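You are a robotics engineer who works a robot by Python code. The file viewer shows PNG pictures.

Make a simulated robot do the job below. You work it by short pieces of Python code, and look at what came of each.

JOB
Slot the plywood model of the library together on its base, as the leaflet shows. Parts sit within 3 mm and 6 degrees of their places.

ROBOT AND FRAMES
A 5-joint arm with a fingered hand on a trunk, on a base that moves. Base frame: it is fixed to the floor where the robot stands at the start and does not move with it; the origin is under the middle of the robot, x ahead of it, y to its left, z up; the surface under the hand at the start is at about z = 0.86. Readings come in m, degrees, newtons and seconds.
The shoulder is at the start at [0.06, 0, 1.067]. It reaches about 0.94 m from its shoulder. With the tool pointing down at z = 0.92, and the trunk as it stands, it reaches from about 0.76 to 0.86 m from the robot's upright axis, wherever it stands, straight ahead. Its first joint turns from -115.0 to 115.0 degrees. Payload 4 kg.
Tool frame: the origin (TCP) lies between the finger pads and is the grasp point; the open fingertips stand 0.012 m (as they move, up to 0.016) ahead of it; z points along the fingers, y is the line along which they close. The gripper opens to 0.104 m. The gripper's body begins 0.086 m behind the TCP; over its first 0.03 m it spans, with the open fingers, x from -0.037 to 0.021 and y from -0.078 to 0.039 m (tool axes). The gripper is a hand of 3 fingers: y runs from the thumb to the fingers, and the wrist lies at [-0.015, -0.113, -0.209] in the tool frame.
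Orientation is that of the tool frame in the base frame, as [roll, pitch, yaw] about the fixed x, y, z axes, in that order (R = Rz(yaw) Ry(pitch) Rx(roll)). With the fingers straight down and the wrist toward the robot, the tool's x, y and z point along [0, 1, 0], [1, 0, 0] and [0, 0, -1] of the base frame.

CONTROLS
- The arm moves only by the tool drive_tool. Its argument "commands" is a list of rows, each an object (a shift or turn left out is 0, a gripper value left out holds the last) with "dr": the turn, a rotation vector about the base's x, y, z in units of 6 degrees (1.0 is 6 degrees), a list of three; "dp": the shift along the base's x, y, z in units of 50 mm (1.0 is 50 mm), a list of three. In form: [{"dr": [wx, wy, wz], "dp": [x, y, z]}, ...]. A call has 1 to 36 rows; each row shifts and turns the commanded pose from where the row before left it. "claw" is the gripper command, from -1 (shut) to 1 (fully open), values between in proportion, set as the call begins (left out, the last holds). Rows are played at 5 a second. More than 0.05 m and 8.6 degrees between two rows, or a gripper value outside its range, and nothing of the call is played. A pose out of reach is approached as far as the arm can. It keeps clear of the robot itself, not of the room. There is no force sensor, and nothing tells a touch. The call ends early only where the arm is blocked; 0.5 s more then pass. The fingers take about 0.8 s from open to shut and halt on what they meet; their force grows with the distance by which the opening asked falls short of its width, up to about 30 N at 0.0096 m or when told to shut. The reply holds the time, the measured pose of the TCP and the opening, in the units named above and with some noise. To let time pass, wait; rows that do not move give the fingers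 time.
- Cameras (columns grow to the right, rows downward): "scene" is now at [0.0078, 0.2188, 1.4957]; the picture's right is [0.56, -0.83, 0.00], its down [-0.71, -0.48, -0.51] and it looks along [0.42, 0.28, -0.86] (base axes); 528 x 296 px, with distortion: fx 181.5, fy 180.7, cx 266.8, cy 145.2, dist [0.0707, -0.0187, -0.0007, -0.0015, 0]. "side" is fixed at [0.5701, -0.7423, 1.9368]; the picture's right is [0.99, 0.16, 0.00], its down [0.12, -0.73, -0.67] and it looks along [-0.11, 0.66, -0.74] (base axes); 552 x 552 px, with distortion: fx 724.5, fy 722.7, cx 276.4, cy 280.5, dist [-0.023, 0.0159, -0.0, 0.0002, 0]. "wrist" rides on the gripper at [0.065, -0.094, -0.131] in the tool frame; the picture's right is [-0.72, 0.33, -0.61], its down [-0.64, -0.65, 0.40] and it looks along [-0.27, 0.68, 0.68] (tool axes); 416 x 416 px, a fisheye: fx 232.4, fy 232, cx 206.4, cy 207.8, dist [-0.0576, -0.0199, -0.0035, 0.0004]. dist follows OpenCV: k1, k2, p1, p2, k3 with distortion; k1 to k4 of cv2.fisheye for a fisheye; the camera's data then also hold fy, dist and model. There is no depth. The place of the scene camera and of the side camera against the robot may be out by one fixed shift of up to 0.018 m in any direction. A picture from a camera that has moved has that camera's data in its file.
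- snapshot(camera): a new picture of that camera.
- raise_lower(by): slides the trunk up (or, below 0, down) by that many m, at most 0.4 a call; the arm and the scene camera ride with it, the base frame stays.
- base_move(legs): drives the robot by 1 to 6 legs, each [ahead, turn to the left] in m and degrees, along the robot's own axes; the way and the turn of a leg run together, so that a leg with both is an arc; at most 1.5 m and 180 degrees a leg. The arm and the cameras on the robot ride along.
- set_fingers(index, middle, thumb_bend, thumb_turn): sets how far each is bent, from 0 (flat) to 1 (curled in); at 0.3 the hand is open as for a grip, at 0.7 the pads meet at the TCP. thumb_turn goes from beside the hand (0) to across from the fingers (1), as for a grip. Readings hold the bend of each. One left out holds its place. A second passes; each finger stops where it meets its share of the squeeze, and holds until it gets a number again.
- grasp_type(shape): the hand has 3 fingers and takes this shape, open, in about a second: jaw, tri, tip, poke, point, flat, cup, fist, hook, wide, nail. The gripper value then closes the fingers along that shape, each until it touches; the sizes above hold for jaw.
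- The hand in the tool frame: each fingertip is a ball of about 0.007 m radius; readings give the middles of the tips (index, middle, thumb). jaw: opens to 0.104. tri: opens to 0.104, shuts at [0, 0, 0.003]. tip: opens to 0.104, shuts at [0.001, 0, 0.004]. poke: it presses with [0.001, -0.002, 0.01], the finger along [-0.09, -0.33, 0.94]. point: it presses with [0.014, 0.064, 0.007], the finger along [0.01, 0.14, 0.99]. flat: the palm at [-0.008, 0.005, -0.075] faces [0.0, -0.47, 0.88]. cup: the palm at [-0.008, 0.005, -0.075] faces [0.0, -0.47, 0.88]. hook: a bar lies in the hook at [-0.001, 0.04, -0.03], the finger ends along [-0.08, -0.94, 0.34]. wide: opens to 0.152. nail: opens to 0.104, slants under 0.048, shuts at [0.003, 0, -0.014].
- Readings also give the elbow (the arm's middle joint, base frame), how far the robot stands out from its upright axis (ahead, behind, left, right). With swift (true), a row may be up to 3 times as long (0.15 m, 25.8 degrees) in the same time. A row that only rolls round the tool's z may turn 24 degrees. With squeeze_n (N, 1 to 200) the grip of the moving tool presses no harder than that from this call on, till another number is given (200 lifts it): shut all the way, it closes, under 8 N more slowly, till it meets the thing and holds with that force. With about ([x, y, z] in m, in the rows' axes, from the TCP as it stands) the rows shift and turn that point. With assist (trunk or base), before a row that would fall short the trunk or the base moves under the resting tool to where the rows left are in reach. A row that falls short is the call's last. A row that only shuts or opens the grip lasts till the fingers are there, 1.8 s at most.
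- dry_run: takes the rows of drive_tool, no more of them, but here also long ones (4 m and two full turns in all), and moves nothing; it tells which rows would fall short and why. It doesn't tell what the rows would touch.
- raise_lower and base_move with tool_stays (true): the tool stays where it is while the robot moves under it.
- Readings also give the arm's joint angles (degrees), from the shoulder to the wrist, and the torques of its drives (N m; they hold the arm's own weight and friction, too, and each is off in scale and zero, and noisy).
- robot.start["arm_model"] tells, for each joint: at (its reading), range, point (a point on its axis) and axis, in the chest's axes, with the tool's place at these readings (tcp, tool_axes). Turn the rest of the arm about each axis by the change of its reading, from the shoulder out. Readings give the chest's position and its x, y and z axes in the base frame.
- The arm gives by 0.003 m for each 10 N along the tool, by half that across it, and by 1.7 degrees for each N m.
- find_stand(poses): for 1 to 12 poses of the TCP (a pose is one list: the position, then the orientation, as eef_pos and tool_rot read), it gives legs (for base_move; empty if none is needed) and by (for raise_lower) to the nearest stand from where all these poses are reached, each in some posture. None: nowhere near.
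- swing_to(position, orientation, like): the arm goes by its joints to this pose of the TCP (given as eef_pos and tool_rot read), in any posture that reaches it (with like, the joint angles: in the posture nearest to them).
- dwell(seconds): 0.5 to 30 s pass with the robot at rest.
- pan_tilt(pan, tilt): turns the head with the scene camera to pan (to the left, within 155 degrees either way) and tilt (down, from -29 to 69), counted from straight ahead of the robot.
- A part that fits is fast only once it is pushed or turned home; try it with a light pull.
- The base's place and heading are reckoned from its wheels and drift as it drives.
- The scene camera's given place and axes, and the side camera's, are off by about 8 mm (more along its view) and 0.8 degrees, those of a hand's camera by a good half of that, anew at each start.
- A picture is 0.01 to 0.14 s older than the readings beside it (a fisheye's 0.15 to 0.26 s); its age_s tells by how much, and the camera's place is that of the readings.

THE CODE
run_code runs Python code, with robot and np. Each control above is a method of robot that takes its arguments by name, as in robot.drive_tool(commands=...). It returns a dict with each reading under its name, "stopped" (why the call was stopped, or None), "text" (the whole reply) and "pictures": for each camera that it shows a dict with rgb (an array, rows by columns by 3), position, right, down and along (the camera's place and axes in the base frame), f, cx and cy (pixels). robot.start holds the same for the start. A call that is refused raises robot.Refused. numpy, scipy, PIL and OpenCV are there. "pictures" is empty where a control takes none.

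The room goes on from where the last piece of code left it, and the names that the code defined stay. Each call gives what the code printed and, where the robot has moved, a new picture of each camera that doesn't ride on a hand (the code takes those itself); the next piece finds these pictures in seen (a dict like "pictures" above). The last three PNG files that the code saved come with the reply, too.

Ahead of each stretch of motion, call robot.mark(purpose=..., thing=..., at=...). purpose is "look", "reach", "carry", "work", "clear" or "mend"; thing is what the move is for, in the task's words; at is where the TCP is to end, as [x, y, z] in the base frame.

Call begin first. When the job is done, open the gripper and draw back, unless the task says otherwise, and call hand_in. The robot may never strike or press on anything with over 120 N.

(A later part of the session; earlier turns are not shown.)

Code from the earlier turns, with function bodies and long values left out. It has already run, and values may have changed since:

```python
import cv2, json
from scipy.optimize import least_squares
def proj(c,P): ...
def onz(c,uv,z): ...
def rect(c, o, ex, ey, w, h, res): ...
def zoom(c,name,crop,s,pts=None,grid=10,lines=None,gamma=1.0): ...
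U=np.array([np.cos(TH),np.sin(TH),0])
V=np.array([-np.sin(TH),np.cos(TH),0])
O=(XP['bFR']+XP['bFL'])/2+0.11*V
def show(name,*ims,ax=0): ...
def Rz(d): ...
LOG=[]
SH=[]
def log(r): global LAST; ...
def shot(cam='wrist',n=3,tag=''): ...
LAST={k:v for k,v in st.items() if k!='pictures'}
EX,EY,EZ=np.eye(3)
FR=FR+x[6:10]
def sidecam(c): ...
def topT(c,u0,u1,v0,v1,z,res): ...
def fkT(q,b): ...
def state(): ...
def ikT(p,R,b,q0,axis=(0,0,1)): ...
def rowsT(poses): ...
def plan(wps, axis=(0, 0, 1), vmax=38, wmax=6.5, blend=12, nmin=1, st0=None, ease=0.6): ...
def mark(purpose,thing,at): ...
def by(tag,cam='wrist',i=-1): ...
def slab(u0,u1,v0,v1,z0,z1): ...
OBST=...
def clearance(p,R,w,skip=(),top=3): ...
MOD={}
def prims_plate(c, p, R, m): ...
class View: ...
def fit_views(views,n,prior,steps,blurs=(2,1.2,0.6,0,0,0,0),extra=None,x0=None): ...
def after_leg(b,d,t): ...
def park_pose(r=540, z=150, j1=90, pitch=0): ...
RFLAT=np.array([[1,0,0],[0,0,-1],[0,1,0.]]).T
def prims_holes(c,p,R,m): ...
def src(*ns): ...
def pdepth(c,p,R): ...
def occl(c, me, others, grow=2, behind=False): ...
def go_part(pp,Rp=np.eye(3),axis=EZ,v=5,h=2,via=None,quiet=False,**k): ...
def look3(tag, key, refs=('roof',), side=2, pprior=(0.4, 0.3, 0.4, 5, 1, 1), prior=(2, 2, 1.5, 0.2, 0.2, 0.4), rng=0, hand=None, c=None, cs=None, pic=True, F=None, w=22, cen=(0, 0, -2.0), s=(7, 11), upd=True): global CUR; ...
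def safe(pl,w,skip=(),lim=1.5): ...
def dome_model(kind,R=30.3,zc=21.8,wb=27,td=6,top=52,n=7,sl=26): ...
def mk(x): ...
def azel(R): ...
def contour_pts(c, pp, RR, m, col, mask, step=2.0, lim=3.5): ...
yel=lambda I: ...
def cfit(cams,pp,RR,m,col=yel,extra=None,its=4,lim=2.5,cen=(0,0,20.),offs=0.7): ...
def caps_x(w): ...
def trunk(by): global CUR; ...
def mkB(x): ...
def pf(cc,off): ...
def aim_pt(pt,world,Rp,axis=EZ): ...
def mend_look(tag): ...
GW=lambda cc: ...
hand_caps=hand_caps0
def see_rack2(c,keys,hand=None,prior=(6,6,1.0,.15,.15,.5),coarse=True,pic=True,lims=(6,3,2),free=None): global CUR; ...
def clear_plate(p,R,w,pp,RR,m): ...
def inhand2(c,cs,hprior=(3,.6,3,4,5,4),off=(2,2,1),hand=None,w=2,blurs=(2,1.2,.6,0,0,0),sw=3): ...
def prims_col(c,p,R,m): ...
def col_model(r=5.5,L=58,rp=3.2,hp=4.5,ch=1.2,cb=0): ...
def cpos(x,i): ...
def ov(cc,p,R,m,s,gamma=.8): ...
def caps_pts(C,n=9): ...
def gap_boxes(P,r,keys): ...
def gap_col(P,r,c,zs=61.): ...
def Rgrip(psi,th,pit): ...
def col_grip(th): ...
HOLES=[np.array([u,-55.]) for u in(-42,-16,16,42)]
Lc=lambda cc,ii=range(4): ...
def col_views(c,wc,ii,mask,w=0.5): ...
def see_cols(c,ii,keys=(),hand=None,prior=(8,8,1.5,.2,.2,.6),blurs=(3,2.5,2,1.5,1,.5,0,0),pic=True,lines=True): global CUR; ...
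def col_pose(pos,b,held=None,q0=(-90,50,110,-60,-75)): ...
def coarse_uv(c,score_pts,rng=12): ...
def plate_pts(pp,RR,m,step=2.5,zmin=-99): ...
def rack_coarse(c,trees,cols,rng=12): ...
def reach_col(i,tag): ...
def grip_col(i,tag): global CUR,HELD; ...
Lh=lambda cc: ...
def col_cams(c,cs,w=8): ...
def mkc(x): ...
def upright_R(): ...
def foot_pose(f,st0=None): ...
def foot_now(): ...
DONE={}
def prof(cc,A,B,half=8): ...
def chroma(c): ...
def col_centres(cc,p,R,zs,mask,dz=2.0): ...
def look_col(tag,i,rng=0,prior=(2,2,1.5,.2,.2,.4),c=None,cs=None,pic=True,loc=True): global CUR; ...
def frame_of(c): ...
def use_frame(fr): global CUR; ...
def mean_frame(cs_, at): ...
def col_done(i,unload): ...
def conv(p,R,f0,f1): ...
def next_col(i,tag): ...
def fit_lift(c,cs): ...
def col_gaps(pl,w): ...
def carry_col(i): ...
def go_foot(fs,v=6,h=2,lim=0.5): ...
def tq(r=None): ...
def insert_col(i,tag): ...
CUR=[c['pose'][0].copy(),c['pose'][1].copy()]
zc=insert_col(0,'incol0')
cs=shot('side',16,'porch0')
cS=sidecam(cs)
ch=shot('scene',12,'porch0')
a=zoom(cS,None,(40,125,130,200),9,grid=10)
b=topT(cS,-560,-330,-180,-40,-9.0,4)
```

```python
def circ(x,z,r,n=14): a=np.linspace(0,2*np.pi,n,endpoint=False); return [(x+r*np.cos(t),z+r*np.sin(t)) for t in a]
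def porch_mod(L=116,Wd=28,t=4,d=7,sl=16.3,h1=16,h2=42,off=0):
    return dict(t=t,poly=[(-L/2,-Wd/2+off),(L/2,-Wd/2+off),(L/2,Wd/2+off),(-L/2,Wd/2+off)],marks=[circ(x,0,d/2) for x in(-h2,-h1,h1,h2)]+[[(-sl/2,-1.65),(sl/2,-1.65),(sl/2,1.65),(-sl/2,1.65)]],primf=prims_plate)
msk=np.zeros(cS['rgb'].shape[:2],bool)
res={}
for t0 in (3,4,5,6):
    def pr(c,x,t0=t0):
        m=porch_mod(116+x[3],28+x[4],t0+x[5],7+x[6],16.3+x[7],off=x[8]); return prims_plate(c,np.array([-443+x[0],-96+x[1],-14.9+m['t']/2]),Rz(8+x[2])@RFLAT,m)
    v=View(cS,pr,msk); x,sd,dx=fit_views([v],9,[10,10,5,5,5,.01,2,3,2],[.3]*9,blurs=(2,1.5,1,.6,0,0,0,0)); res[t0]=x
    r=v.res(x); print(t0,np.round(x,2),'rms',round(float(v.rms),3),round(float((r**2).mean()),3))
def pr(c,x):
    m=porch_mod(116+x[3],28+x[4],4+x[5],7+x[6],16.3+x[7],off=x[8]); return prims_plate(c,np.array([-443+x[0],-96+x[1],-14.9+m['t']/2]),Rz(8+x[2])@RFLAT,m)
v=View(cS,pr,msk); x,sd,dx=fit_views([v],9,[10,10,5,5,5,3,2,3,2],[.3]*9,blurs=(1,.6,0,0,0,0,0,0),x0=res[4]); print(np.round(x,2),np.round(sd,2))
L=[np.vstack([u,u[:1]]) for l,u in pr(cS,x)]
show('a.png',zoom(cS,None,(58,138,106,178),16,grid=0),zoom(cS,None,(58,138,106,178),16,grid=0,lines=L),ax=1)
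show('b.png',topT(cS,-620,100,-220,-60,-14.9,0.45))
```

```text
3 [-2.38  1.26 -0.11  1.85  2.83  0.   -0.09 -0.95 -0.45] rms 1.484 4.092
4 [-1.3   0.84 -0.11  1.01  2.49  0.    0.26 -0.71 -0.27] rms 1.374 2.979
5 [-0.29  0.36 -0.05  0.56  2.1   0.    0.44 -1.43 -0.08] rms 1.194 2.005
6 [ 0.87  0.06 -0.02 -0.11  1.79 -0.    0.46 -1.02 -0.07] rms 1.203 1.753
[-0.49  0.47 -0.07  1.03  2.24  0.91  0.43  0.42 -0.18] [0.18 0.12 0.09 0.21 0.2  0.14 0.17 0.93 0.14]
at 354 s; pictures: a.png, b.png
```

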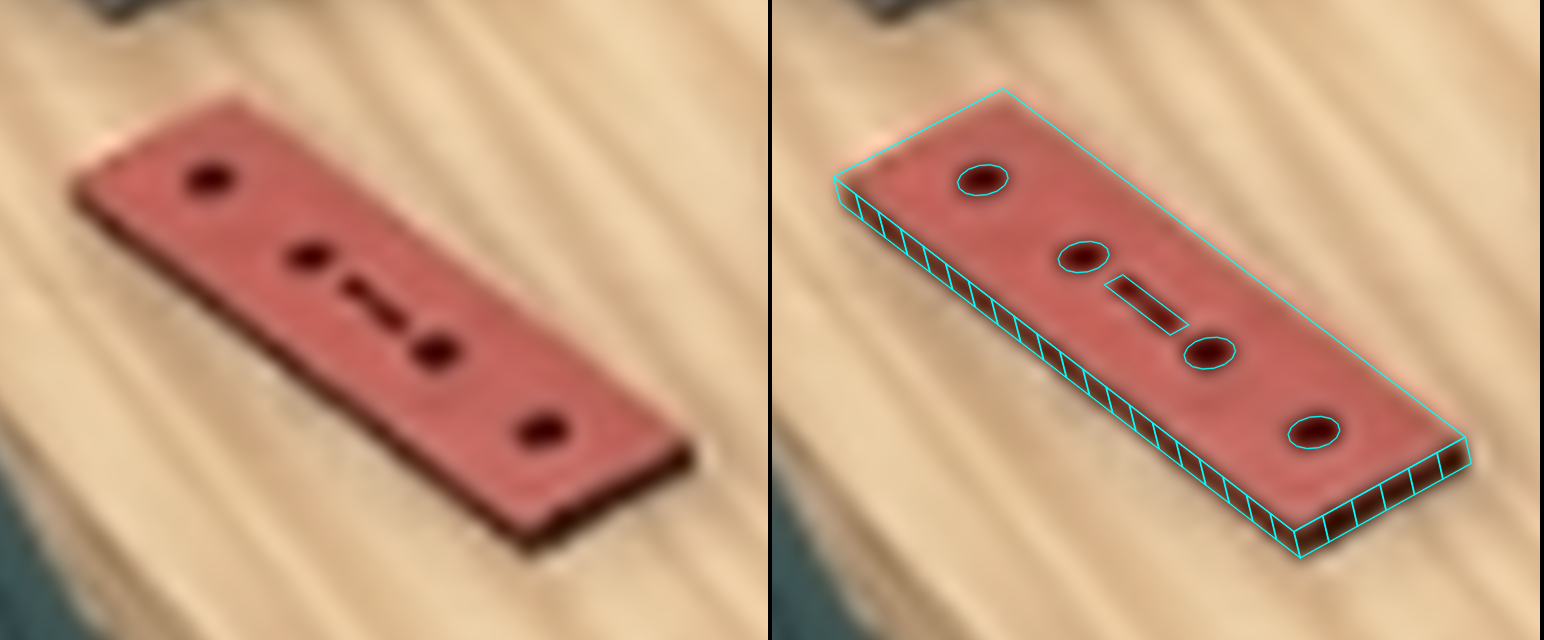

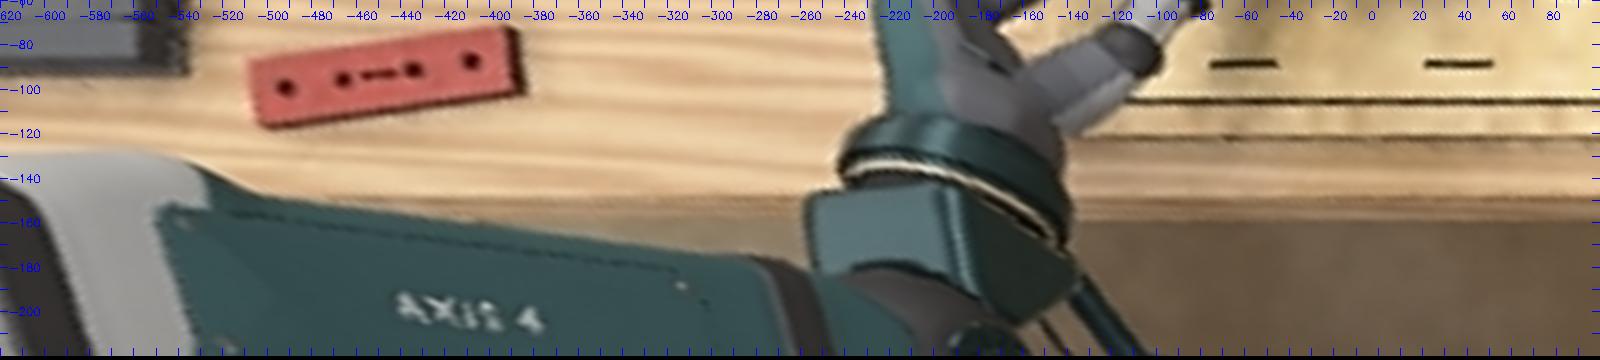

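```python
print({k:v for k,v in LAST.items() if k not in('text','pictures')})
print(state())
print([(c['i'],c['tag']) for c in SH if c['cam']=='scene'])
seenf={}
for r in LOG:
    if 'fingertips' in r and r.get('opening') is not None: seenf[round(r['opening']*200)*5]=np.round(np.array(r['fingertips'])*1000,1).tolist()
for k in sorted(seenf): print(k,seenf[k])
```

```text
{'stopped': None, 'time': 353.6, 'eef_pos': [0.2524, 0.2697, 0.9107], 'tool_rot': [175.5, 64.1, -176.5], 'opening': 0.0054, 'shape': 'jaw', 'bend': [0.68, 0.68, 0.67, 1.0], 'fingertips': [[0.006, 0.009, 0.0036], [-0.0114, 0.01, 0.0037], [-0.0002, -0.0123, 0.003]], 'joint angles': [-69.1, 29.9, 0.0, 138.8, 0.0, -59.6, -72.1], 'joint torques': [-0.22, -15.41, -0.02, -2.55, -0.14, -0.39, 0.22], 'elbow': [0.0159, 0.0488, 1.3479], "joints allow a turn about the tool's z of": [0.0, 0.0], 'trunk travel left (down, up)': [-0.589, 0.401], 'robot x, y, heading': [-0.1691, -0.0782, -21.3], 'stands out': [0.294, 0.286, 0.514, 0.326], 'chest position': [-0.1755, -0.077, 1.0754], 'chest axes': [[0.933, -0.3599, 0.0001], [0.3599, 0.933, -0.0001], [0.0, 0.0001, 1.0]], 'head pan, tilt': [60.0, 58.0]}
(array([-69.11930056,  29.86018538, 138.72431547, -59.702306  ,
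       -71.91294787]), array([ -86.37660731, -608.78291743,   25.56954132,  203.68885369]))
[(2, 'start'), (4, 'turned'), (54, 'legcheck'), (205, 'porch0')]
0 [[6.1, 3.9, 4.2], [-9.8, 5.6, 2.4], [1.5, -7.4, 2.0]]
5 [[6.0, 9.0, 3.6], [-11.4, 10.0, 3.7], [-0.2, -12.3, 3.0]]
15 [[6.1, 16.2, 3.7], [-11.2, 16.4, 3.8], [-0.1, -17.8, 3.5]]
20 [[6.3, 18.2, 3.5], [-11.0, 17.5, 4.2], [0.4, -19.2, 3.1]]
25 [[6.2, 19.9, 4.1], [-10.5, 19.7, 3.9], [0.7, -21.2, 3.6]]
30 [[5.9, 20.9, 3.5], [-11.1, 21.7, 3.6], [-0.1, -22.6, 3.3]]
65 [[5.8, 48.6, 6.5], [-11.0, 34.9, 4.0], [-0.2, -34.5, 3.4]]
70 [[5.7, 56.1, 4.1], [-11.2, 35.7, 4.0], [0.8, -34.2, 4.2]]
90 [[5.7, 54.9, 2.8], [-11.1, 54.9, 3.8], [0.2, -55.3, 2.2]]
95 [[6.2, 55.6, 2.4], [-10.7, 54.4, 3.9], [0.1, -56.0, 1.3]]
100 [[6.7, 58.1, 3.7], [-10.6, 59.1, 3.9], [-0.2, -59.3, 2.1]]
105 [[6.2, 58.0, 1.8], [-11.8, 58.7, 3.9], [0.1, -58.6, 2.3]]
110 [[5.7, 61.6, 3.0], [-10.8, 65.9, 2.6], [-1.5, -61.1, 1.5]]
at 354 s; pictures: none, as the robot has not moved
```

```python
ims=[cv2.resize(SH[i]['rgb'],None,fx=1.6,fy=1.6,interpolation=cv2.INTER_CUBIC) for i in (2,4,54)]
show('a.png',np.vstack([np.hstack(ims[:2]),np.hstack([ims[2],cv2.resize(robot.start['pictures']['scene']['rgb'],None,fx=1.6,fy=1.6)])]))
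for i in (2,4,54): print(i,SH[i]['position'],SH[i]['along'],SH[i]['r'].get('robot x, y, heading'))
print(O,U,V,FR); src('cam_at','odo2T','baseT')
```

```text
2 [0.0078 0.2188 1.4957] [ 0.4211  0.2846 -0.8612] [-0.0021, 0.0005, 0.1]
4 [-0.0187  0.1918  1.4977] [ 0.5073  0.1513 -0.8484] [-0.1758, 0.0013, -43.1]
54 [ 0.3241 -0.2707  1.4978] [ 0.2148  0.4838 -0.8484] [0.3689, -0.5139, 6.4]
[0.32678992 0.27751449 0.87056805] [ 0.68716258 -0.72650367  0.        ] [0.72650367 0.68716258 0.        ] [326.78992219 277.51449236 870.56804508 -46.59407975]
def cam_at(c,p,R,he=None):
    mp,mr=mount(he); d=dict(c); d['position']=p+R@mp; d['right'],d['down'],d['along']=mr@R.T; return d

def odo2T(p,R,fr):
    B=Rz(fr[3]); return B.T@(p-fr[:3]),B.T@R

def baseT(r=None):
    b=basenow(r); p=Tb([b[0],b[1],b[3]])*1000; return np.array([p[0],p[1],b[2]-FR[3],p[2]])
at 354 s; pictures: a.png
```

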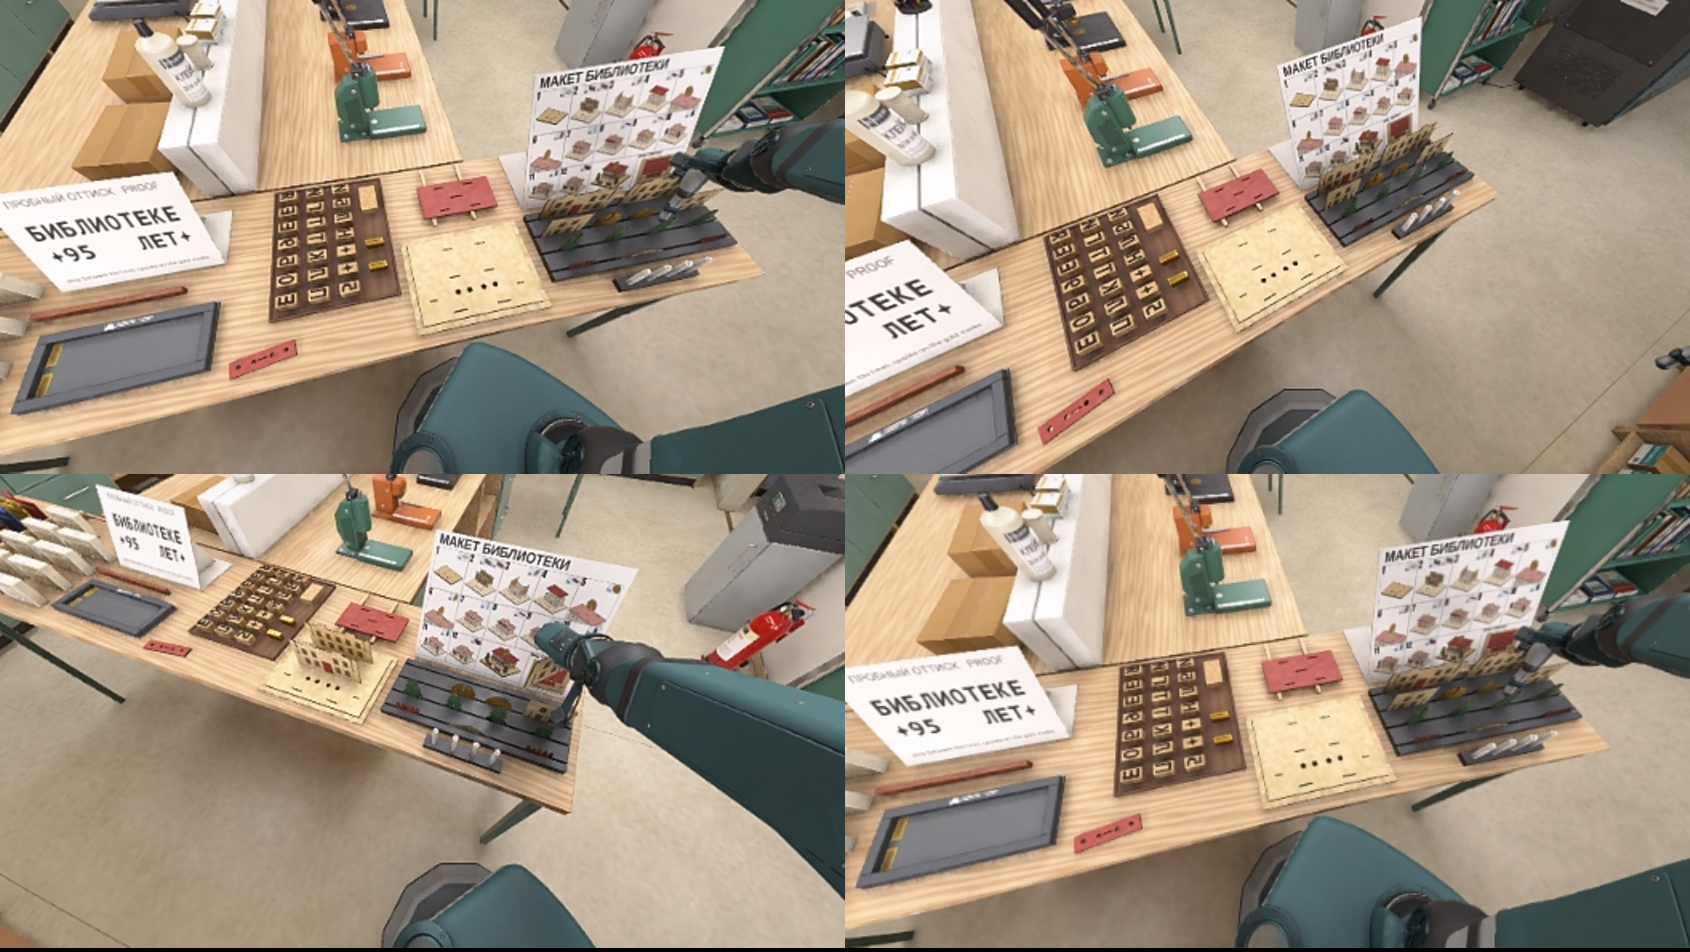

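```python
mark('look','floor behind the robot',CUR[0]); r=log(robot.pan_tilt(pan=155,tilt=62)); ch=shot('scene',3,'behind')
def sceneT(c):
    d=dict(c); B=Rz(FR[3]); d['position']=B.T@(np.array(c['position'])*1000-FR[:3])
    for k in('right','down','along'): d[k]=B.T@np.array(c[k])
    return d
cH=sceneT(ch); zf=-FR[2]; L=[]
for v_ in range(-1300,-100,100): L.append((proj(cH,np.c_[np.linspace(-1200,0,30),np.full(30,v_),np.full(30,zf)]),(255,0,0) if v_==-1000 else (0,255,255)))
for u_ in range(-1200,1,200): L.append((proj(cH,np.c_[np.full(30,u_),np.linspace(-1300,-200,30),np.full(30,zf)]),(255,0,0) if u_==-400 else (0,255,255)))
show('a.png',zoom(cH,None,(0,0,528,296),2.6,grid=0,lines=L))
```

```text
at 356 s; pictures: scene, side, a.png
```

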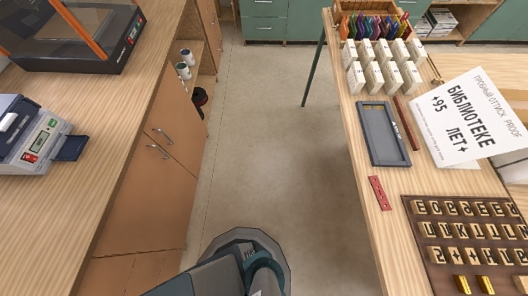

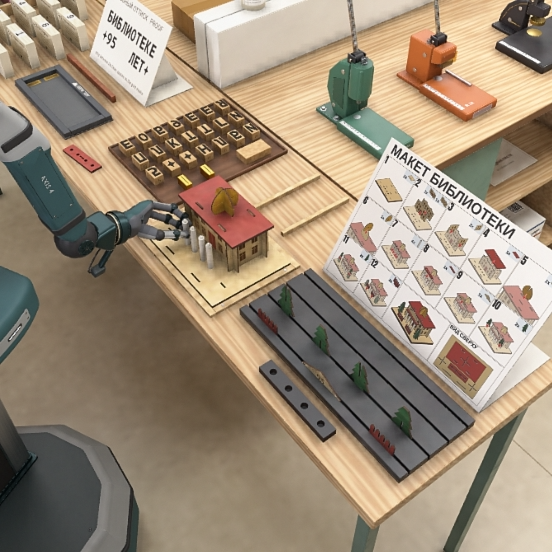

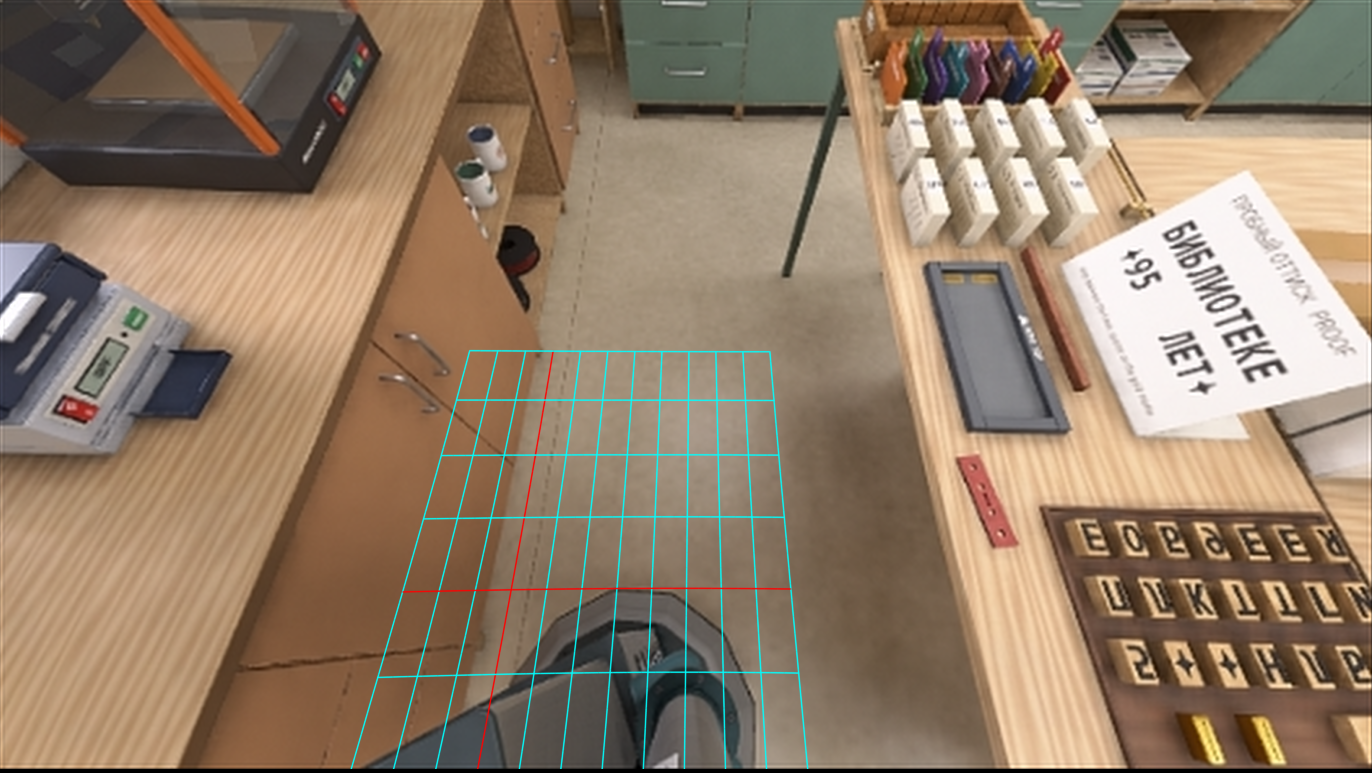

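```python
for px,zz in (((300,440),900),((190,765),900),((470,40),900),((300,440),850),((480,640),100),((515,465),100)):
    print(px,zz,np.round(onz(cH,np.array([px])/2.6,zz-FR[2])[0]))
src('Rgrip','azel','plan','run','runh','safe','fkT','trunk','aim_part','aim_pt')
def Rlevel(az,pitch=90):
    # thumb below; pitch 0 = tool down, 90 = level; az = azimuth of the arm
    a=np.radians(az); f=np.array([np.cos(a),np.sin(a),0]); c_,s_=np.cos(np.radians(pitch)),np.sin(np.radians(pitch))
    z=f*s_-EZ*c_; y=f*c_+EZ*s_; return np.c_[np.cross(y,z),y,z]
for D in (480,520,560,600,650):
    for dz in (-200,-100,0,60,120):
        b=np.array([0,0,0,0.]); o=[]
        for pit in (0,90):
            q,*e=ikT([60+D,15,dz],Rlevel(0,pit),b,np.array([0,30,110,-60 if pit else 10,0.])); o.append(np.round(q[1:4]))
        print(D,dz,*o,e)
```

```text
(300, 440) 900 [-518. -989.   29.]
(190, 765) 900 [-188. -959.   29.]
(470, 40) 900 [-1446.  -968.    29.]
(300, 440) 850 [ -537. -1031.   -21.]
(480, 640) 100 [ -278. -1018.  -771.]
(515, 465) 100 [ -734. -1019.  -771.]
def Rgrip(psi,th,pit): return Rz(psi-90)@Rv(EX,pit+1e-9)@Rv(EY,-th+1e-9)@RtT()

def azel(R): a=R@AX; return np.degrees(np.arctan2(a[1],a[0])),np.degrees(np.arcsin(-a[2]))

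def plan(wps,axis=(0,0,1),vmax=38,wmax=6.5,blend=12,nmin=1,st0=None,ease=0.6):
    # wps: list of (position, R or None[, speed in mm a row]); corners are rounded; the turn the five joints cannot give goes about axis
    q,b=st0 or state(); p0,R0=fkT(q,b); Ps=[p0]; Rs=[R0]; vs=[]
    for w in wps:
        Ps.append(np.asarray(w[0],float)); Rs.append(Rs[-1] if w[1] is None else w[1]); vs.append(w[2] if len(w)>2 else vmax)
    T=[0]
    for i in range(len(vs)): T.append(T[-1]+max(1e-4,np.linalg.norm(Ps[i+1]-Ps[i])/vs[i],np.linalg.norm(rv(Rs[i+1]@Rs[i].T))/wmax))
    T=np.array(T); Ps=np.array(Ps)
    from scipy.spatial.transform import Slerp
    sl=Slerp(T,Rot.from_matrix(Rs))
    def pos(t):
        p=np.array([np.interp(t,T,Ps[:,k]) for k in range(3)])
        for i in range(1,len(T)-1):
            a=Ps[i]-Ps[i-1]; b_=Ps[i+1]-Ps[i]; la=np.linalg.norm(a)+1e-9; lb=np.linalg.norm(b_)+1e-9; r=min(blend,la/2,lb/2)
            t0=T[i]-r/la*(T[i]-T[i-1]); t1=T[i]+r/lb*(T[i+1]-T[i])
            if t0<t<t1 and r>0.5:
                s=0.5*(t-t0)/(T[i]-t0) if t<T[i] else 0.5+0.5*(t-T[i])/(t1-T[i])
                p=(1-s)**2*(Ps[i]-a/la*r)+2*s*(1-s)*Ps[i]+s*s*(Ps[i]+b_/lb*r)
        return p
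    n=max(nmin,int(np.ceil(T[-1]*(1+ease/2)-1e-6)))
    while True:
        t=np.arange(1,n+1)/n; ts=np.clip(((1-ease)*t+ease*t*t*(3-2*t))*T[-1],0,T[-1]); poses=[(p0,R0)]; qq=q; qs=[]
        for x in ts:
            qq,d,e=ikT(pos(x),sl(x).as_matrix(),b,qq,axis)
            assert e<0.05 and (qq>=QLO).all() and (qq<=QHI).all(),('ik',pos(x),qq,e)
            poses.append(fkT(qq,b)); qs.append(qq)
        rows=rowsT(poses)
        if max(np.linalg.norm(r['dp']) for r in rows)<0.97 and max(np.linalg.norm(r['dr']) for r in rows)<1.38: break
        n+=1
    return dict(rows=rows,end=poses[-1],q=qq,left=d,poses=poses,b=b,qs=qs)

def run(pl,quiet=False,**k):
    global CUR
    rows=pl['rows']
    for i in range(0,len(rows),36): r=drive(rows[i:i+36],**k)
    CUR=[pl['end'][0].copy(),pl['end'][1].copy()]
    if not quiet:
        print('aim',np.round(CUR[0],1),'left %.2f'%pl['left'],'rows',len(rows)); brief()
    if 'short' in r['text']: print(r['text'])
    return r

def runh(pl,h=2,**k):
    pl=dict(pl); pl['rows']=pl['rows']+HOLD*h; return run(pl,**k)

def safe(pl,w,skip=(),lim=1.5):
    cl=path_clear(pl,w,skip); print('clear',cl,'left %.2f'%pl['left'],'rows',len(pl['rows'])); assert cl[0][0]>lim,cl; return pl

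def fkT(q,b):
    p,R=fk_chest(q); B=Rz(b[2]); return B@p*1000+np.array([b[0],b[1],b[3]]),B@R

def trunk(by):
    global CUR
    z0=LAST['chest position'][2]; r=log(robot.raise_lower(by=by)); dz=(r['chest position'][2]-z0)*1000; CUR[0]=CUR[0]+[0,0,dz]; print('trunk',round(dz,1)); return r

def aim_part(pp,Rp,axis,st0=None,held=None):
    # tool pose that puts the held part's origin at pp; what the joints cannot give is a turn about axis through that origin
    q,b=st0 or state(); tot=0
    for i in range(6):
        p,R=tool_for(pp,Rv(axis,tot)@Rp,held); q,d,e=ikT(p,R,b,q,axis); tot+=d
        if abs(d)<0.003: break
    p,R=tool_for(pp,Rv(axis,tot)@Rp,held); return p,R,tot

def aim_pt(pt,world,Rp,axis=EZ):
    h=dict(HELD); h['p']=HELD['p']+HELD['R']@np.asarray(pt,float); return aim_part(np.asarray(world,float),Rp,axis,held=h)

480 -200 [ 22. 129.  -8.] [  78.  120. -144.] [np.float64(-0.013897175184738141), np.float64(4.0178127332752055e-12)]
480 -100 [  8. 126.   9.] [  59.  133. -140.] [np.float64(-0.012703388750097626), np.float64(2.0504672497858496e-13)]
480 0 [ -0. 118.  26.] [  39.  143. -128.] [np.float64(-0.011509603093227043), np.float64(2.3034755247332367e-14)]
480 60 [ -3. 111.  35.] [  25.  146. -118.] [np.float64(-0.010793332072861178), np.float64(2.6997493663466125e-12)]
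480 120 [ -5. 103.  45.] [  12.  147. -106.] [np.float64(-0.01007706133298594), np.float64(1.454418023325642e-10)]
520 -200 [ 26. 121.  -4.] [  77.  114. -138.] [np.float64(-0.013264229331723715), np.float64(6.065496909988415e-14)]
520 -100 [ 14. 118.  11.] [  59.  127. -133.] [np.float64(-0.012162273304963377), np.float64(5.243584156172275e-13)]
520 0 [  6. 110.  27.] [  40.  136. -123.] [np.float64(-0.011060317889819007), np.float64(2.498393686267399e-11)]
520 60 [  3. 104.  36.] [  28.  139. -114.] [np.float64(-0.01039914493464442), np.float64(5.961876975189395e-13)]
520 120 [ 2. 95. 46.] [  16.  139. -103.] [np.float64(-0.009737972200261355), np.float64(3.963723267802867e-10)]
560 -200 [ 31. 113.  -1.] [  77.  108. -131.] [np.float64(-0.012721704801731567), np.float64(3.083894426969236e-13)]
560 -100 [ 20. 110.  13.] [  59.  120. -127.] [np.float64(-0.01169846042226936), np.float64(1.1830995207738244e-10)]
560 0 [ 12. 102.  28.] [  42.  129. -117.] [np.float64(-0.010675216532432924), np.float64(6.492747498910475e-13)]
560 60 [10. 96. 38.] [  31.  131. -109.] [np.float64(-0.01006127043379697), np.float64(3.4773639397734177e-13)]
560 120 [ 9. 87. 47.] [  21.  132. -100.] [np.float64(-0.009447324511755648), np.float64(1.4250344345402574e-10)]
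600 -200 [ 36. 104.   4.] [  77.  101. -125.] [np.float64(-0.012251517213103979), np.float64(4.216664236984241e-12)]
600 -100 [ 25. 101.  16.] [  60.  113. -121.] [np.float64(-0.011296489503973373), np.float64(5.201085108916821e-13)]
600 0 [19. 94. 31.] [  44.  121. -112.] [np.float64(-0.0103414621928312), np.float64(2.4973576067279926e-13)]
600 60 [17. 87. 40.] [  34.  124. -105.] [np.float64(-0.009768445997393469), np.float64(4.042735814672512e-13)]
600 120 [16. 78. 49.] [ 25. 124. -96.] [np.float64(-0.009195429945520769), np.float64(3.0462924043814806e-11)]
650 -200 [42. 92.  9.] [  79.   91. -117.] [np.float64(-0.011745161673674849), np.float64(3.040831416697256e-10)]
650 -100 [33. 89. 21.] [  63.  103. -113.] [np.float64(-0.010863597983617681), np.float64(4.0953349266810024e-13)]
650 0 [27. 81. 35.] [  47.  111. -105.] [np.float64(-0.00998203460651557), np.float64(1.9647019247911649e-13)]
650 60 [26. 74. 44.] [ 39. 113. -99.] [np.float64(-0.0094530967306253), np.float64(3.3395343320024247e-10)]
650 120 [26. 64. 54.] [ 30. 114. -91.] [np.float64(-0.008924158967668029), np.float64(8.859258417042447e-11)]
at 356 s; pictures: none, as the robot has not moved
```

```python
s={}
for r in LOG:
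    if 'stands out' in r: s.setdefault(tuple(r.get('head pan, tilt',[])),[]).append(r['stands out'])
for k,v in s.items(): print(k,np.min(v,0),np.max(v,0))
print(LAST['stands out'],LAST['head pan, tilt'])
show('a.png',zoom(cH,None,(60,120,330,296),5,grid=20))
ims=[c for c in SH if c['cam']=='side']; print([(c['i'],c['tag']) for c in ims][:60])
```

```text
(60.0, 58.0) [0.286 0.286 0.326 0.326] [0.721 0.286 0.773 0.326]
(59.9, 58.0) [0.286 0.286 0.473 0.326] [0.499 0.286 0.608 0.326]
(154.6, 62.1) [0.294 0.286 0.514 0.326] [0.294 0.286 0.514 0.326]
[0.294, 0.286, 0.514, 0.326] [154.6, 62.1]
[(1, 'start'), (5, 'ref'), (7, 'overbase'), (9, 'overback'), (13, 'gripback'), (15, 'liftback'), (17, 'arrive'), (19, 'hover'), (21, 'hover2'), (23, 'in1'), (25, 'in2'), (27, 'in3'), (29, 'in4'), (31, 'pull'), (41, 'hover'), (43, 'hover2'), (45, 'in1'), (47, 'in2'), (49, 'overside1'), (51, 'gripside1'), (56, 'hoverL'), (57, 'x'), (62, 'afterL'), (74, 'afterR'), (77, 'overroof'), (80, 'pregriproof'), (84, 'overroof3'), (86, 'pregriproof2'), (91, 'hoverroof'), (93, 'hoverroof2'), (95, 'inroof1'), (97, 'inroof2'), (99, 'inroof3'), (101, 'inroof4'), (103, 'relroof'), (105, 'pressroof'), (106, 'leaf'), (108, 'roofdone'), (110, 'overdomeA'), (112, 'liftdomeA'), (114, 'hoverdomeA'), (116, 'hoverdomeA2'), (118, 'indomeA'), (120, 'afterdomeA'), (122, 'overdomeB'), (124, 'liftdomeB'), (127, 'hoverdomeB'), (129, 'mendB'), (131, 'mendB2'), (133, 'mendB3'), (135, 'mendB4'), (137, 'mendB5'), (138, 'aftermend'), (140, 'overdomeB2'), (142, 'pregripB'), (144, 'liftdomeB3'), (146, 'hoverdomeB2'), (153, 'precol'), (155, 'precol0'), (157, 'pregripcol0')]
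at 356 s; pictures: a.png
```

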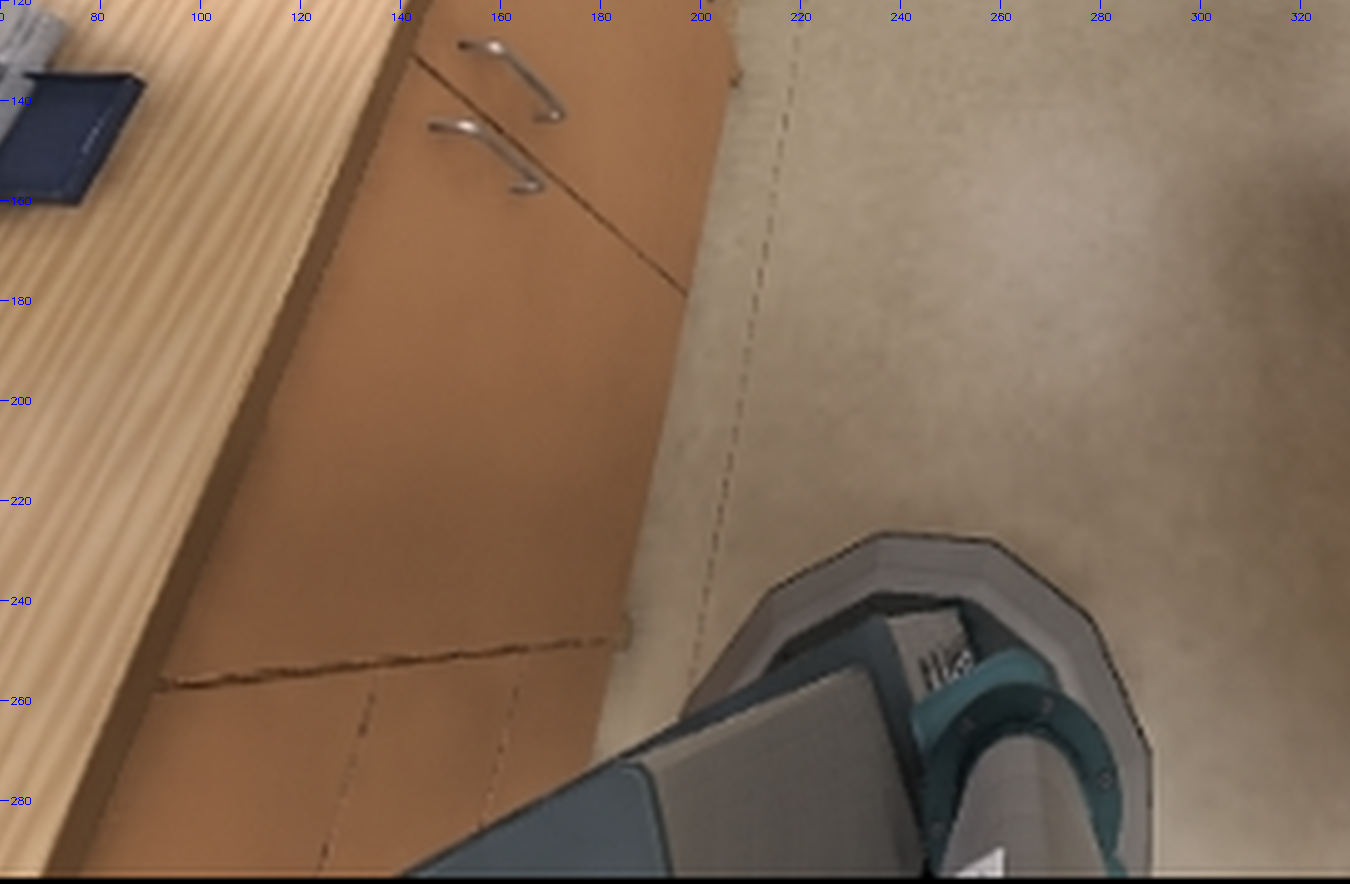

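```python
for px in ((186,246),(207,136)): print('foot',np.round(onz(cH,np.array([px],float),-FR[2])[0]))
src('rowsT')
def dry_q(qs,n=4):
    q,b=state(); poses=[fkT(q,b)]
    for q1 in qs:
        for t in np.linspace(0,1,n+1)[1:]: poses.append(fkT(q+(np.array(q1)-q)*t,b))
        q=np.array(q1,float)
    r=robot.dry_run(commands=rowsT(poses)); return r['text']
b0=np.zeros(4)
for D,dz in ((495,113),(525,113),(500,190)):
    q=ikT([60+D,15,dz],Rlevel(0,90),b0,np.array([0,30,110,-60,0.]))[0]
    for j1 in (-60,-70,-80,-90):
        q1=q.copy(); q1[0]=j1; qa=q.copy(); qa[0]=-50
        print(D,dz,j1,np.round(q1),dry_q([qa,q1])[:260].replace('\n',' '))
```

```text
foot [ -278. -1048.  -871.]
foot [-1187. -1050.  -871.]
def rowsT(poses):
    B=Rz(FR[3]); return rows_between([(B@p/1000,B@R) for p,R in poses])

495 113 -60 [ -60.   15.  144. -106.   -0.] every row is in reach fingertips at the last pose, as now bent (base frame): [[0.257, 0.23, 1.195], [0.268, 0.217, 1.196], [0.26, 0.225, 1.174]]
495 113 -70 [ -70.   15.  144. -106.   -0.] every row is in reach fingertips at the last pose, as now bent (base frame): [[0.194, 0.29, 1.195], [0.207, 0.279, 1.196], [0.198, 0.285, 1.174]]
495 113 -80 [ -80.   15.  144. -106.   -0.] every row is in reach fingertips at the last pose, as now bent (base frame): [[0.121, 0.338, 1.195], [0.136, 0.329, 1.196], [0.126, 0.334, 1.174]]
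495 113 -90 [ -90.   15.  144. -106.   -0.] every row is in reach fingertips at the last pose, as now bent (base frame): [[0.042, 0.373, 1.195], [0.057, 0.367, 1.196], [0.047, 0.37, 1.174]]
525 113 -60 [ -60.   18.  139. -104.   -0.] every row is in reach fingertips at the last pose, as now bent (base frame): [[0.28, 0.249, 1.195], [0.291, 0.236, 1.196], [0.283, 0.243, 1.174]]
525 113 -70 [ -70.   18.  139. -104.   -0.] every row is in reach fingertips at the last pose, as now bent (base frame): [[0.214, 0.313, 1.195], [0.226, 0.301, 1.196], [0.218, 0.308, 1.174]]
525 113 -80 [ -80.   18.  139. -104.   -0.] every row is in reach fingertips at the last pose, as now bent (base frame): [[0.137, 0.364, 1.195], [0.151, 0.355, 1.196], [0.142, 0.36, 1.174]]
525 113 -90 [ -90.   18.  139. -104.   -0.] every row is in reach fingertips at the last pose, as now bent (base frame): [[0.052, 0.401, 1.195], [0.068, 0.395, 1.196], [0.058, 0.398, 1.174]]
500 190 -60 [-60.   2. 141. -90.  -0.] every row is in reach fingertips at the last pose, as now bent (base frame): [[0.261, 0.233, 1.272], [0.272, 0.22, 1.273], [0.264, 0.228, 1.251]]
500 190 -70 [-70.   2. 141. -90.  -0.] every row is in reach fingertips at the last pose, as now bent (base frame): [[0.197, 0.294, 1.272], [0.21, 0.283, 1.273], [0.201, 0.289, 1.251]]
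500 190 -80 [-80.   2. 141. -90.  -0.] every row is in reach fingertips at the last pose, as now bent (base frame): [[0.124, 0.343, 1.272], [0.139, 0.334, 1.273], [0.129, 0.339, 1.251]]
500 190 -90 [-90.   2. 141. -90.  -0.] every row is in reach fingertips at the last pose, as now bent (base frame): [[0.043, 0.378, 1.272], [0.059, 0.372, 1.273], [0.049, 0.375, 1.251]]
at 356 s; pictures: scene, side
```

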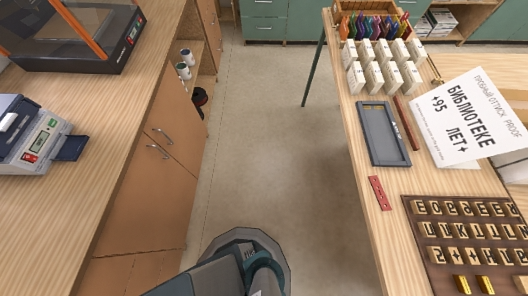

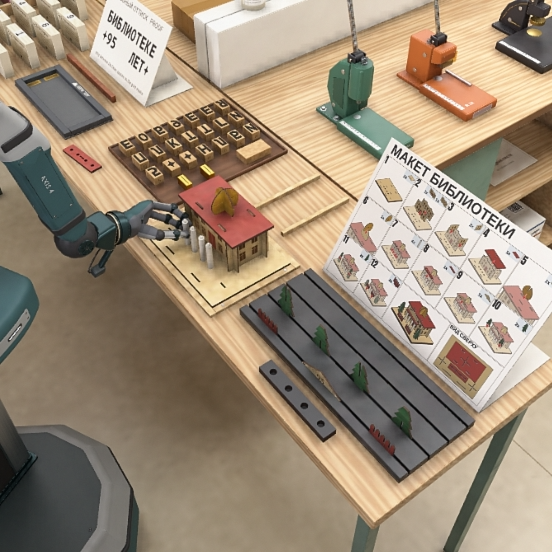

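```python
for D,dz in ((495,113),(525,113),(525,60)):
    q=ikT([60+D,15,dz],Rlevel(0,90),b0,np.array([0,30,110,-60,0.]))[0]
    for j1 in (-95,-100,-106):
        q1=q.copy(); q1[0]=j1; qa=q.copy(); qa[0]=-50
        print(D,dz,j1,np.round(q1),dry_q([qa,q1])[:150].replace('\n',' '))
MOD['porch']=porch_mod(116,30,6,7.2,16.3); MOD['porch']['primf']=prims_holes
PP=(np.array([-442.1,-95.9,-11.9]),Rz(8)@RFLAT)
# the table edge from an early side picture without the arm
cE=sidecam(SH[108]); 
a=rect(cE,[-700,-120,-14.9],EX,-EY,800,70,0.5).astype(float).mean(2)
for u0 in range(-680,100,80):
    p=a[:,int((u0+700)/.5):int((u0+760)/.5)].mean(1); d=np.gradient(cv2.GaussianBlur(p[:,None],(0,0),1.5)[:,0]); i=np.argsort(d)
    k=[j for j in range(2,len(d)-2) if d[j]<d[j-1] and d[j]<=d[j+1] and d[j]<-1.2]; print(u0+30,[(-120-j*.5,round(d[j],1)) for j in k])
print(cE['position']); show('a.png',topT(cE,-700,100,-200,-60,-14.9,0.5)); print(OBST['table']); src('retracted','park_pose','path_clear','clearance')
```

```text
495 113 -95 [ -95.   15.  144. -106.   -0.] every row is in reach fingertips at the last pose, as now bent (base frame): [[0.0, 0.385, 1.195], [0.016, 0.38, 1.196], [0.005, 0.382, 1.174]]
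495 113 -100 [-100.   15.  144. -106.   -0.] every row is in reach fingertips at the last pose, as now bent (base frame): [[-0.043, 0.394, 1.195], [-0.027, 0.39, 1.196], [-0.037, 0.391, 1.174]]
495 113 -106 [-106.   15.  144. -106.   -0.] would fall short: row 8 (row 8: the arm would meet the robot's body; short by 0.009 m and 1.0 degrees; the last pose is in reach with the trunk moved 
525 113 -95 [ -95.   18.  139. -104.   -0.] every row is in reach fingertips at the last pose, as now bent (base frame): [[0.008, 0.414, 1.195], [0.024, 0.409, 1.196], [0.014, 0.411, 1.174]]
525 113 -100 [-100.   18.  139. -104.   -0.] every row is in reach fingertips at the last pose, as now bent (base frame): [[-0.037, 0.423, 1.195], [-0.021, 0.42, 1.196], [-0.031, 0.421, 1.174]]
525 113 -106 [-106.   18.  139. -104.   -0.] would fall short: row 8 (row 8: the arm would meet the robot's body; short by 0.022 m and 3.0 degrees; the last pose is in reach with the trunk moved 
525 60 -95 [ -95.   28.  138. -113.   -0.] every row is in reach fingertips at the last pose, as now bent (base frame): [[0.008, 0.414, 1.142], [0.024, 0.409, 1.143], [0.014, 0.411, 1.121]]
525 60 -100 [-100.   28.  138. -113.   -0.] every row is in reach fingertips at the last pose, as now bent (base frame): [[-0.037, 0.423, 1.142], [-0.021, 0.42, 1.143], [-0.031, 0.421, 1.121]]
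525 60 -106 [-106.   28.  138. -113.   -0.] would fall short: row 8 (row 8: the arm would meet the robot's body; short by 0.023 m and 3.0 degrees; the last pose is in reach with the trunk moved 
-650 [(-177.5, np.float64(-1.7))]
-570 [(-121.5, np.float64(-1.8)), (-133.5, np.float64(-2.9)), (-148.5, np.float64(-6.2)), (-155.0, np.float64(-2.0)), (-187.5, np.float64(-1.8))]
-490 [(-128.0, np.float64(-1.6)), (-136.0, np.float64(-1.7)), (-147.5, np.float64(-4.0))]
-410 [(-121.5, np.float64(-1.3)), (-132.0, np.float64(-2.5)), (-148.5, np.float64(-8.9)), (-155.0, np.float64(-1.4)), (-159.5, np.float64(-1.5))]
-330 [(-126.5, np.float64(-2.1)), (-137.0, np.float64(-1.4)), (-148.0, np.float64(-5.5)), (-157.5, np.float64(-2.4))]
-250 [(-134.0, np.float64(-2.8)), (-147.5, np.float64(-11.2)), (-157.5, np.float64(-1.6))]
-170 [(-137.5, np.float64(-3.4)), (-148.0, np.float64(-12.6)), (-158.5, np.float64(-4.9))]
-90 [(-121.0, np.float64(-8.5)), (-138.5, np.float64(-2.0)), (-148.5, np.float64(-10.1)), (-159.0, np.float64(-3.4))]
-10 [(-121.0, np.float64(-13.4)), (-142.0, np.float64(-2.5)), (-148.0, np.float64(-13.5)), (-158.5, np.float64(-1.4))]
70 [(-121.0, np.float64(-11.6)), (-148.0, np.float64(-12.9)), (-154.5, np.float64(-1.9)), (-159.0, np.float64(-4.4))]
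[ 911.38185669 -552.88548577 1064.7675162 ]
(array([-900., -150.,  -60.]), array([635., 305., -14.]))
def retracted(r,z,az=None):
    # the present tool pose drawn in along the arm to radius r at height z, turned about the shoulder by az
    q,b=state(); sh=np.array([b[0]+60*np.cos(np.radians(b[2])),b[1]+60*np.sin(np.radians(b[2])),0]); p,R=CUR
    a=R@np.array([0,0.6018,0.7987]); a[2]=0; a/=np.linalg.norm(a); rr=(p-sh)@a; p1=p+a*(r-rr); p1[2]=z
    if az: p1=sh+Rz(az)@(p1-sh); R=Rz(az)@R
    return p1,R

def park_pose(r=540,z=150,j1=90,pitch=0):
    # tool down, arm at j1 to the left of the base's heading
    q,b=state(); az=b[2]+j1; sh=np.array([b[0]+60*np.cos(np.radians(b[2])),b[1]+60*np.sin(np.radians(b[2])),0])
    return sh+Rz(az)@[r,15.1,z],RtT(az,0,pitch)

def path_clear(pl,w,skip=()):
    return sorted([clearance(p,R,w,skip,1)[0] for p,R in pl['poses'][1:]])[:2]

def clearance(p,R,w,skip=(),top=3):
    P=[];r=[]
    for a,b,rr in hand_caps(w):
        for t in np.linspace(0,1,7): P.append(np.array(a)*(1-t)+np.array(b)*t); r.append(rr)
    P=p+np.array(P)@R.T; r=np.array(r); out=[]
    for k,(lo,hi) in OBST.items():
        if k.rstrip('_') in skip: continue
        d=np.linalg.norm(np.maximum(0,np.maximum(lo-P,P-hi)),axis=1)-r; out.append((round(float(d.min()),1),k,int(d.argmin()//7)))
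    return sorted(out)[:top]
at 356 s; pictures: scene, side, a.png
```

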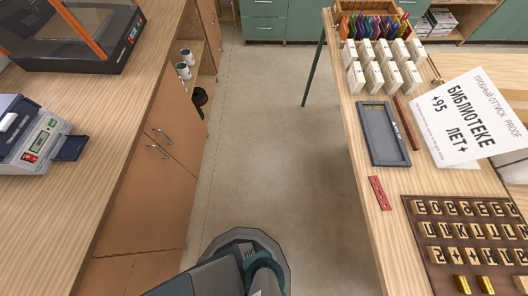

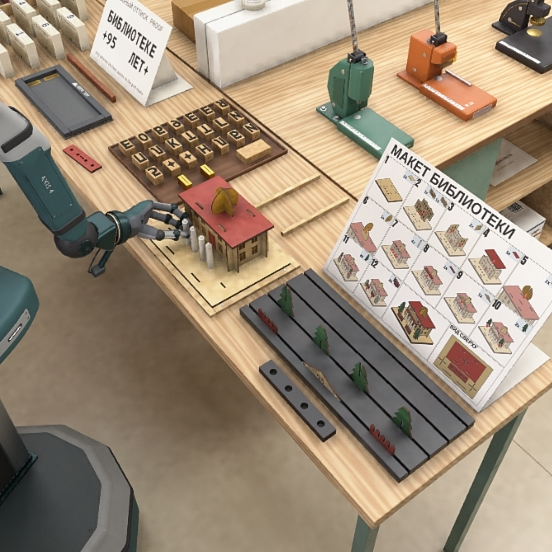

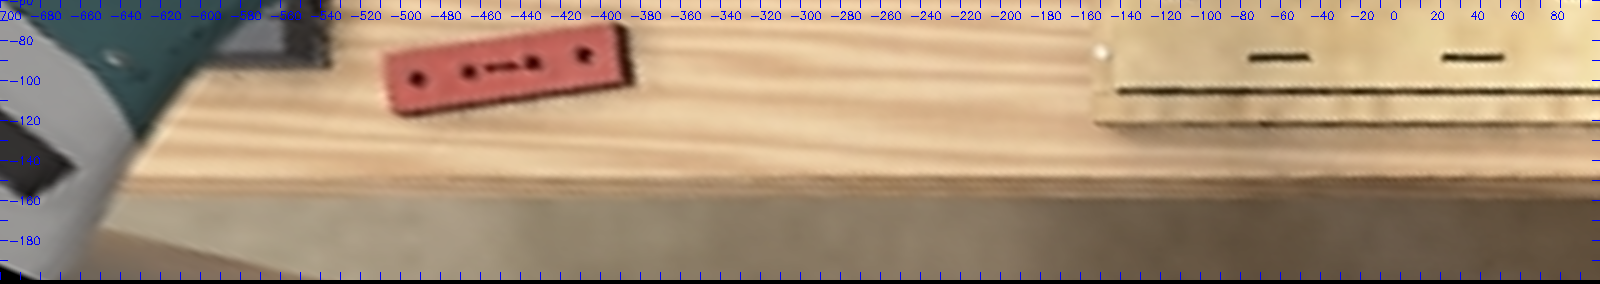

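```python
q,b=state()
print('head cam in chest axes',np.round(Rz(-b[2])@(cH['position']-[b[0],b[1],b[3]])))
OBST['table']=(np.array([-1400.,-148.5,-44.]),np.array([635.,305.,-14.9]))
OBST['tray']=slab(-440,-160,-40,300,-15,22); OBST['stick']=slab(-850,-533,-95,60,-15,8)
def shoulder(b): return np.array([b[0]+60*np.cos(np.radians(b[2])),b[1]+60*np.sin(np.radians(b[2])),b[3]])
def s_legs(b,tgt):
    def f(x): b1=after_leg(after_leg(b,x[0],x[1]),x[2],x[3]); return np.r_[b1[:2]-tgt[:2],(b1[2]-tgt[2])*5,(x[0]-x[2])*0.01]
    d=(np.array(tgt[:2])-b[:2])@[np.cos(np.radians(b[2])),np.sin(np.radians(b[2]))]
    x=least_squares(f,[d/2,0,d/2,0]).x; return [[x[0]/1000,x[1]],[x[2]/1000,x[3]]]
S1=np.array([-287,-648,30,b[3]]); legs=s_legs(b,S1); print(np.round(legs,3))
def Rtop(p,b,th=0):
    # tool down (slanted by th) at p, turned as the five joints allow
    sh=shoulder(b); az=np.degrees(np.arctan2(p[1]-sh[1],p[0]-sh[0])); R=Rgrip(az,th,0)
    q,d,e=ikT(p,R,b,np.array([b[2]-az,25,115,0,0.])); return fkT(q,b)[1],q
for p,th in (((-442,-96,0),0),((-442,-96,0),-3),((-505,-141,0),0),((-505,-141,0),3)):
    R,q1=Rtop(np.array(p,float),S1,th); print(p,th,'closing line',round(np.degrees(np.arctan2(R[1,1],R[0,1]))-90,1),np.round(q1),clearance(np.array(p,float),R,48))
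```

```text
head cam in chest axes [-130.  207.  427.]
[[ -0.104 -31.232]
 [ -0.104  35.662]]
(-442, -96, 0) 0 closing line 20.1 [-80.  31. 112.  -1.   0.] [(2.6, 'table', 0), (3.0, 'tray', 7), (61.8, 'stick', 4)]
(-442, -96, 0) -3 closing line 15.8 [-80.  31. 113.  -1.   5.] [(0.9, 'tray', 7), (2.0, 'table', 6), (65.5, 'stick', 4)]
(-505, -141, 0) 0 closing line 27.9 [-88.  30. 115.  -2.   0.] [(2.6, 'table', 6), (5.8, 'stick', 4), (83.7, 'tray', 8)]
(-505, -141, 0) 3 closing line 32.2 [-88.  30. 115.  -2.  -5.] [(2.3, 'table', 3), (7.6, 'stick', 4), (89.0, 'tray', 8)]
at 356 s; pictures: none, as the robot has not moved
```

```python
print('tray corner',np.round(onz(cS,np.array([[108,146.5]]),-5)[0]),'block',np.round(onz(cS,np.array([[118,142.5],[124,147]]),12)),'stick',np.round(onz(cS,np.array([[64.5,136]]),-3)[0]))
OBST['tray']=slab(-425,-160,-30,300,-15,-2); OBST['type']=slab(-410,-175,-10,300,-15,18); OBST['stick']=slab(-850,-536,-92,60,-15,0)
DONE[0]=np.r_[HOLES[0],61.]; OBST['pcol0']=slab(HOLES[0][0]-5.3,HOLES[0][0]+5.3,-60.3,-49.7,0,66)
back=-CUR[1][:,2]*[1,1,0]; back/=np.linalg.norm(back); pp,Rp=park_pose(495,115,78)
pl=plan([(CUR[0]+[0.7,0,0.5]+back*6,None,4),(CUR[0]+[1,0,2]+back*24,None,10),(CUR[0]+[-5,0,25]+back*42,None,22),(pp,Rp,30)],blend=14,ease=0.25)
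P0,r0=caps_pts(hand_caps(19)); print([(round(min(gap_col(p+P0@R.T,r0,DONE[j]) for j in DONE),1),round(gap_boxes(p+P0@R.T,r0,['roof','front','sideL','sideR','base','table'])[0],1)) for p,R in pl['poses']]); print(np.round(np.max(pl['qs'],0)),np.round(np.min(pl['qs'],0)),pp)
```

```text
tray corner [-435.  -29.   -5.] block [[-413.  -11.   12.]
 [-389.   -8.   12.]] stick [-533.  -94.   -3.]
[(3.2, 1.4), (2.9, 3.5), (2.9, 6.0), (5.7, 12.6), (11.1, 18.7), (22.5, 27.1), (34.2, 35.0), (39.3, 35.6), (45.1, 35.9), (51.6, 36.8), (58.8, 38.6), (66.6, 41.3), (74.6, 44.7), (82.9, 48.6), (89.4, 53.0), (95.3, 57.5), (100.9, 62.1), (106.2, 66.6), (111.1, 70.7), (115.6, 73.5)]
[-69.  30. 145.  11.   0.] [-78.   9. 122. -61. -72.] [-163.07215861 -105.25087763  115.        ]
at 356 s; pictures: none, as the robot has not moved
```

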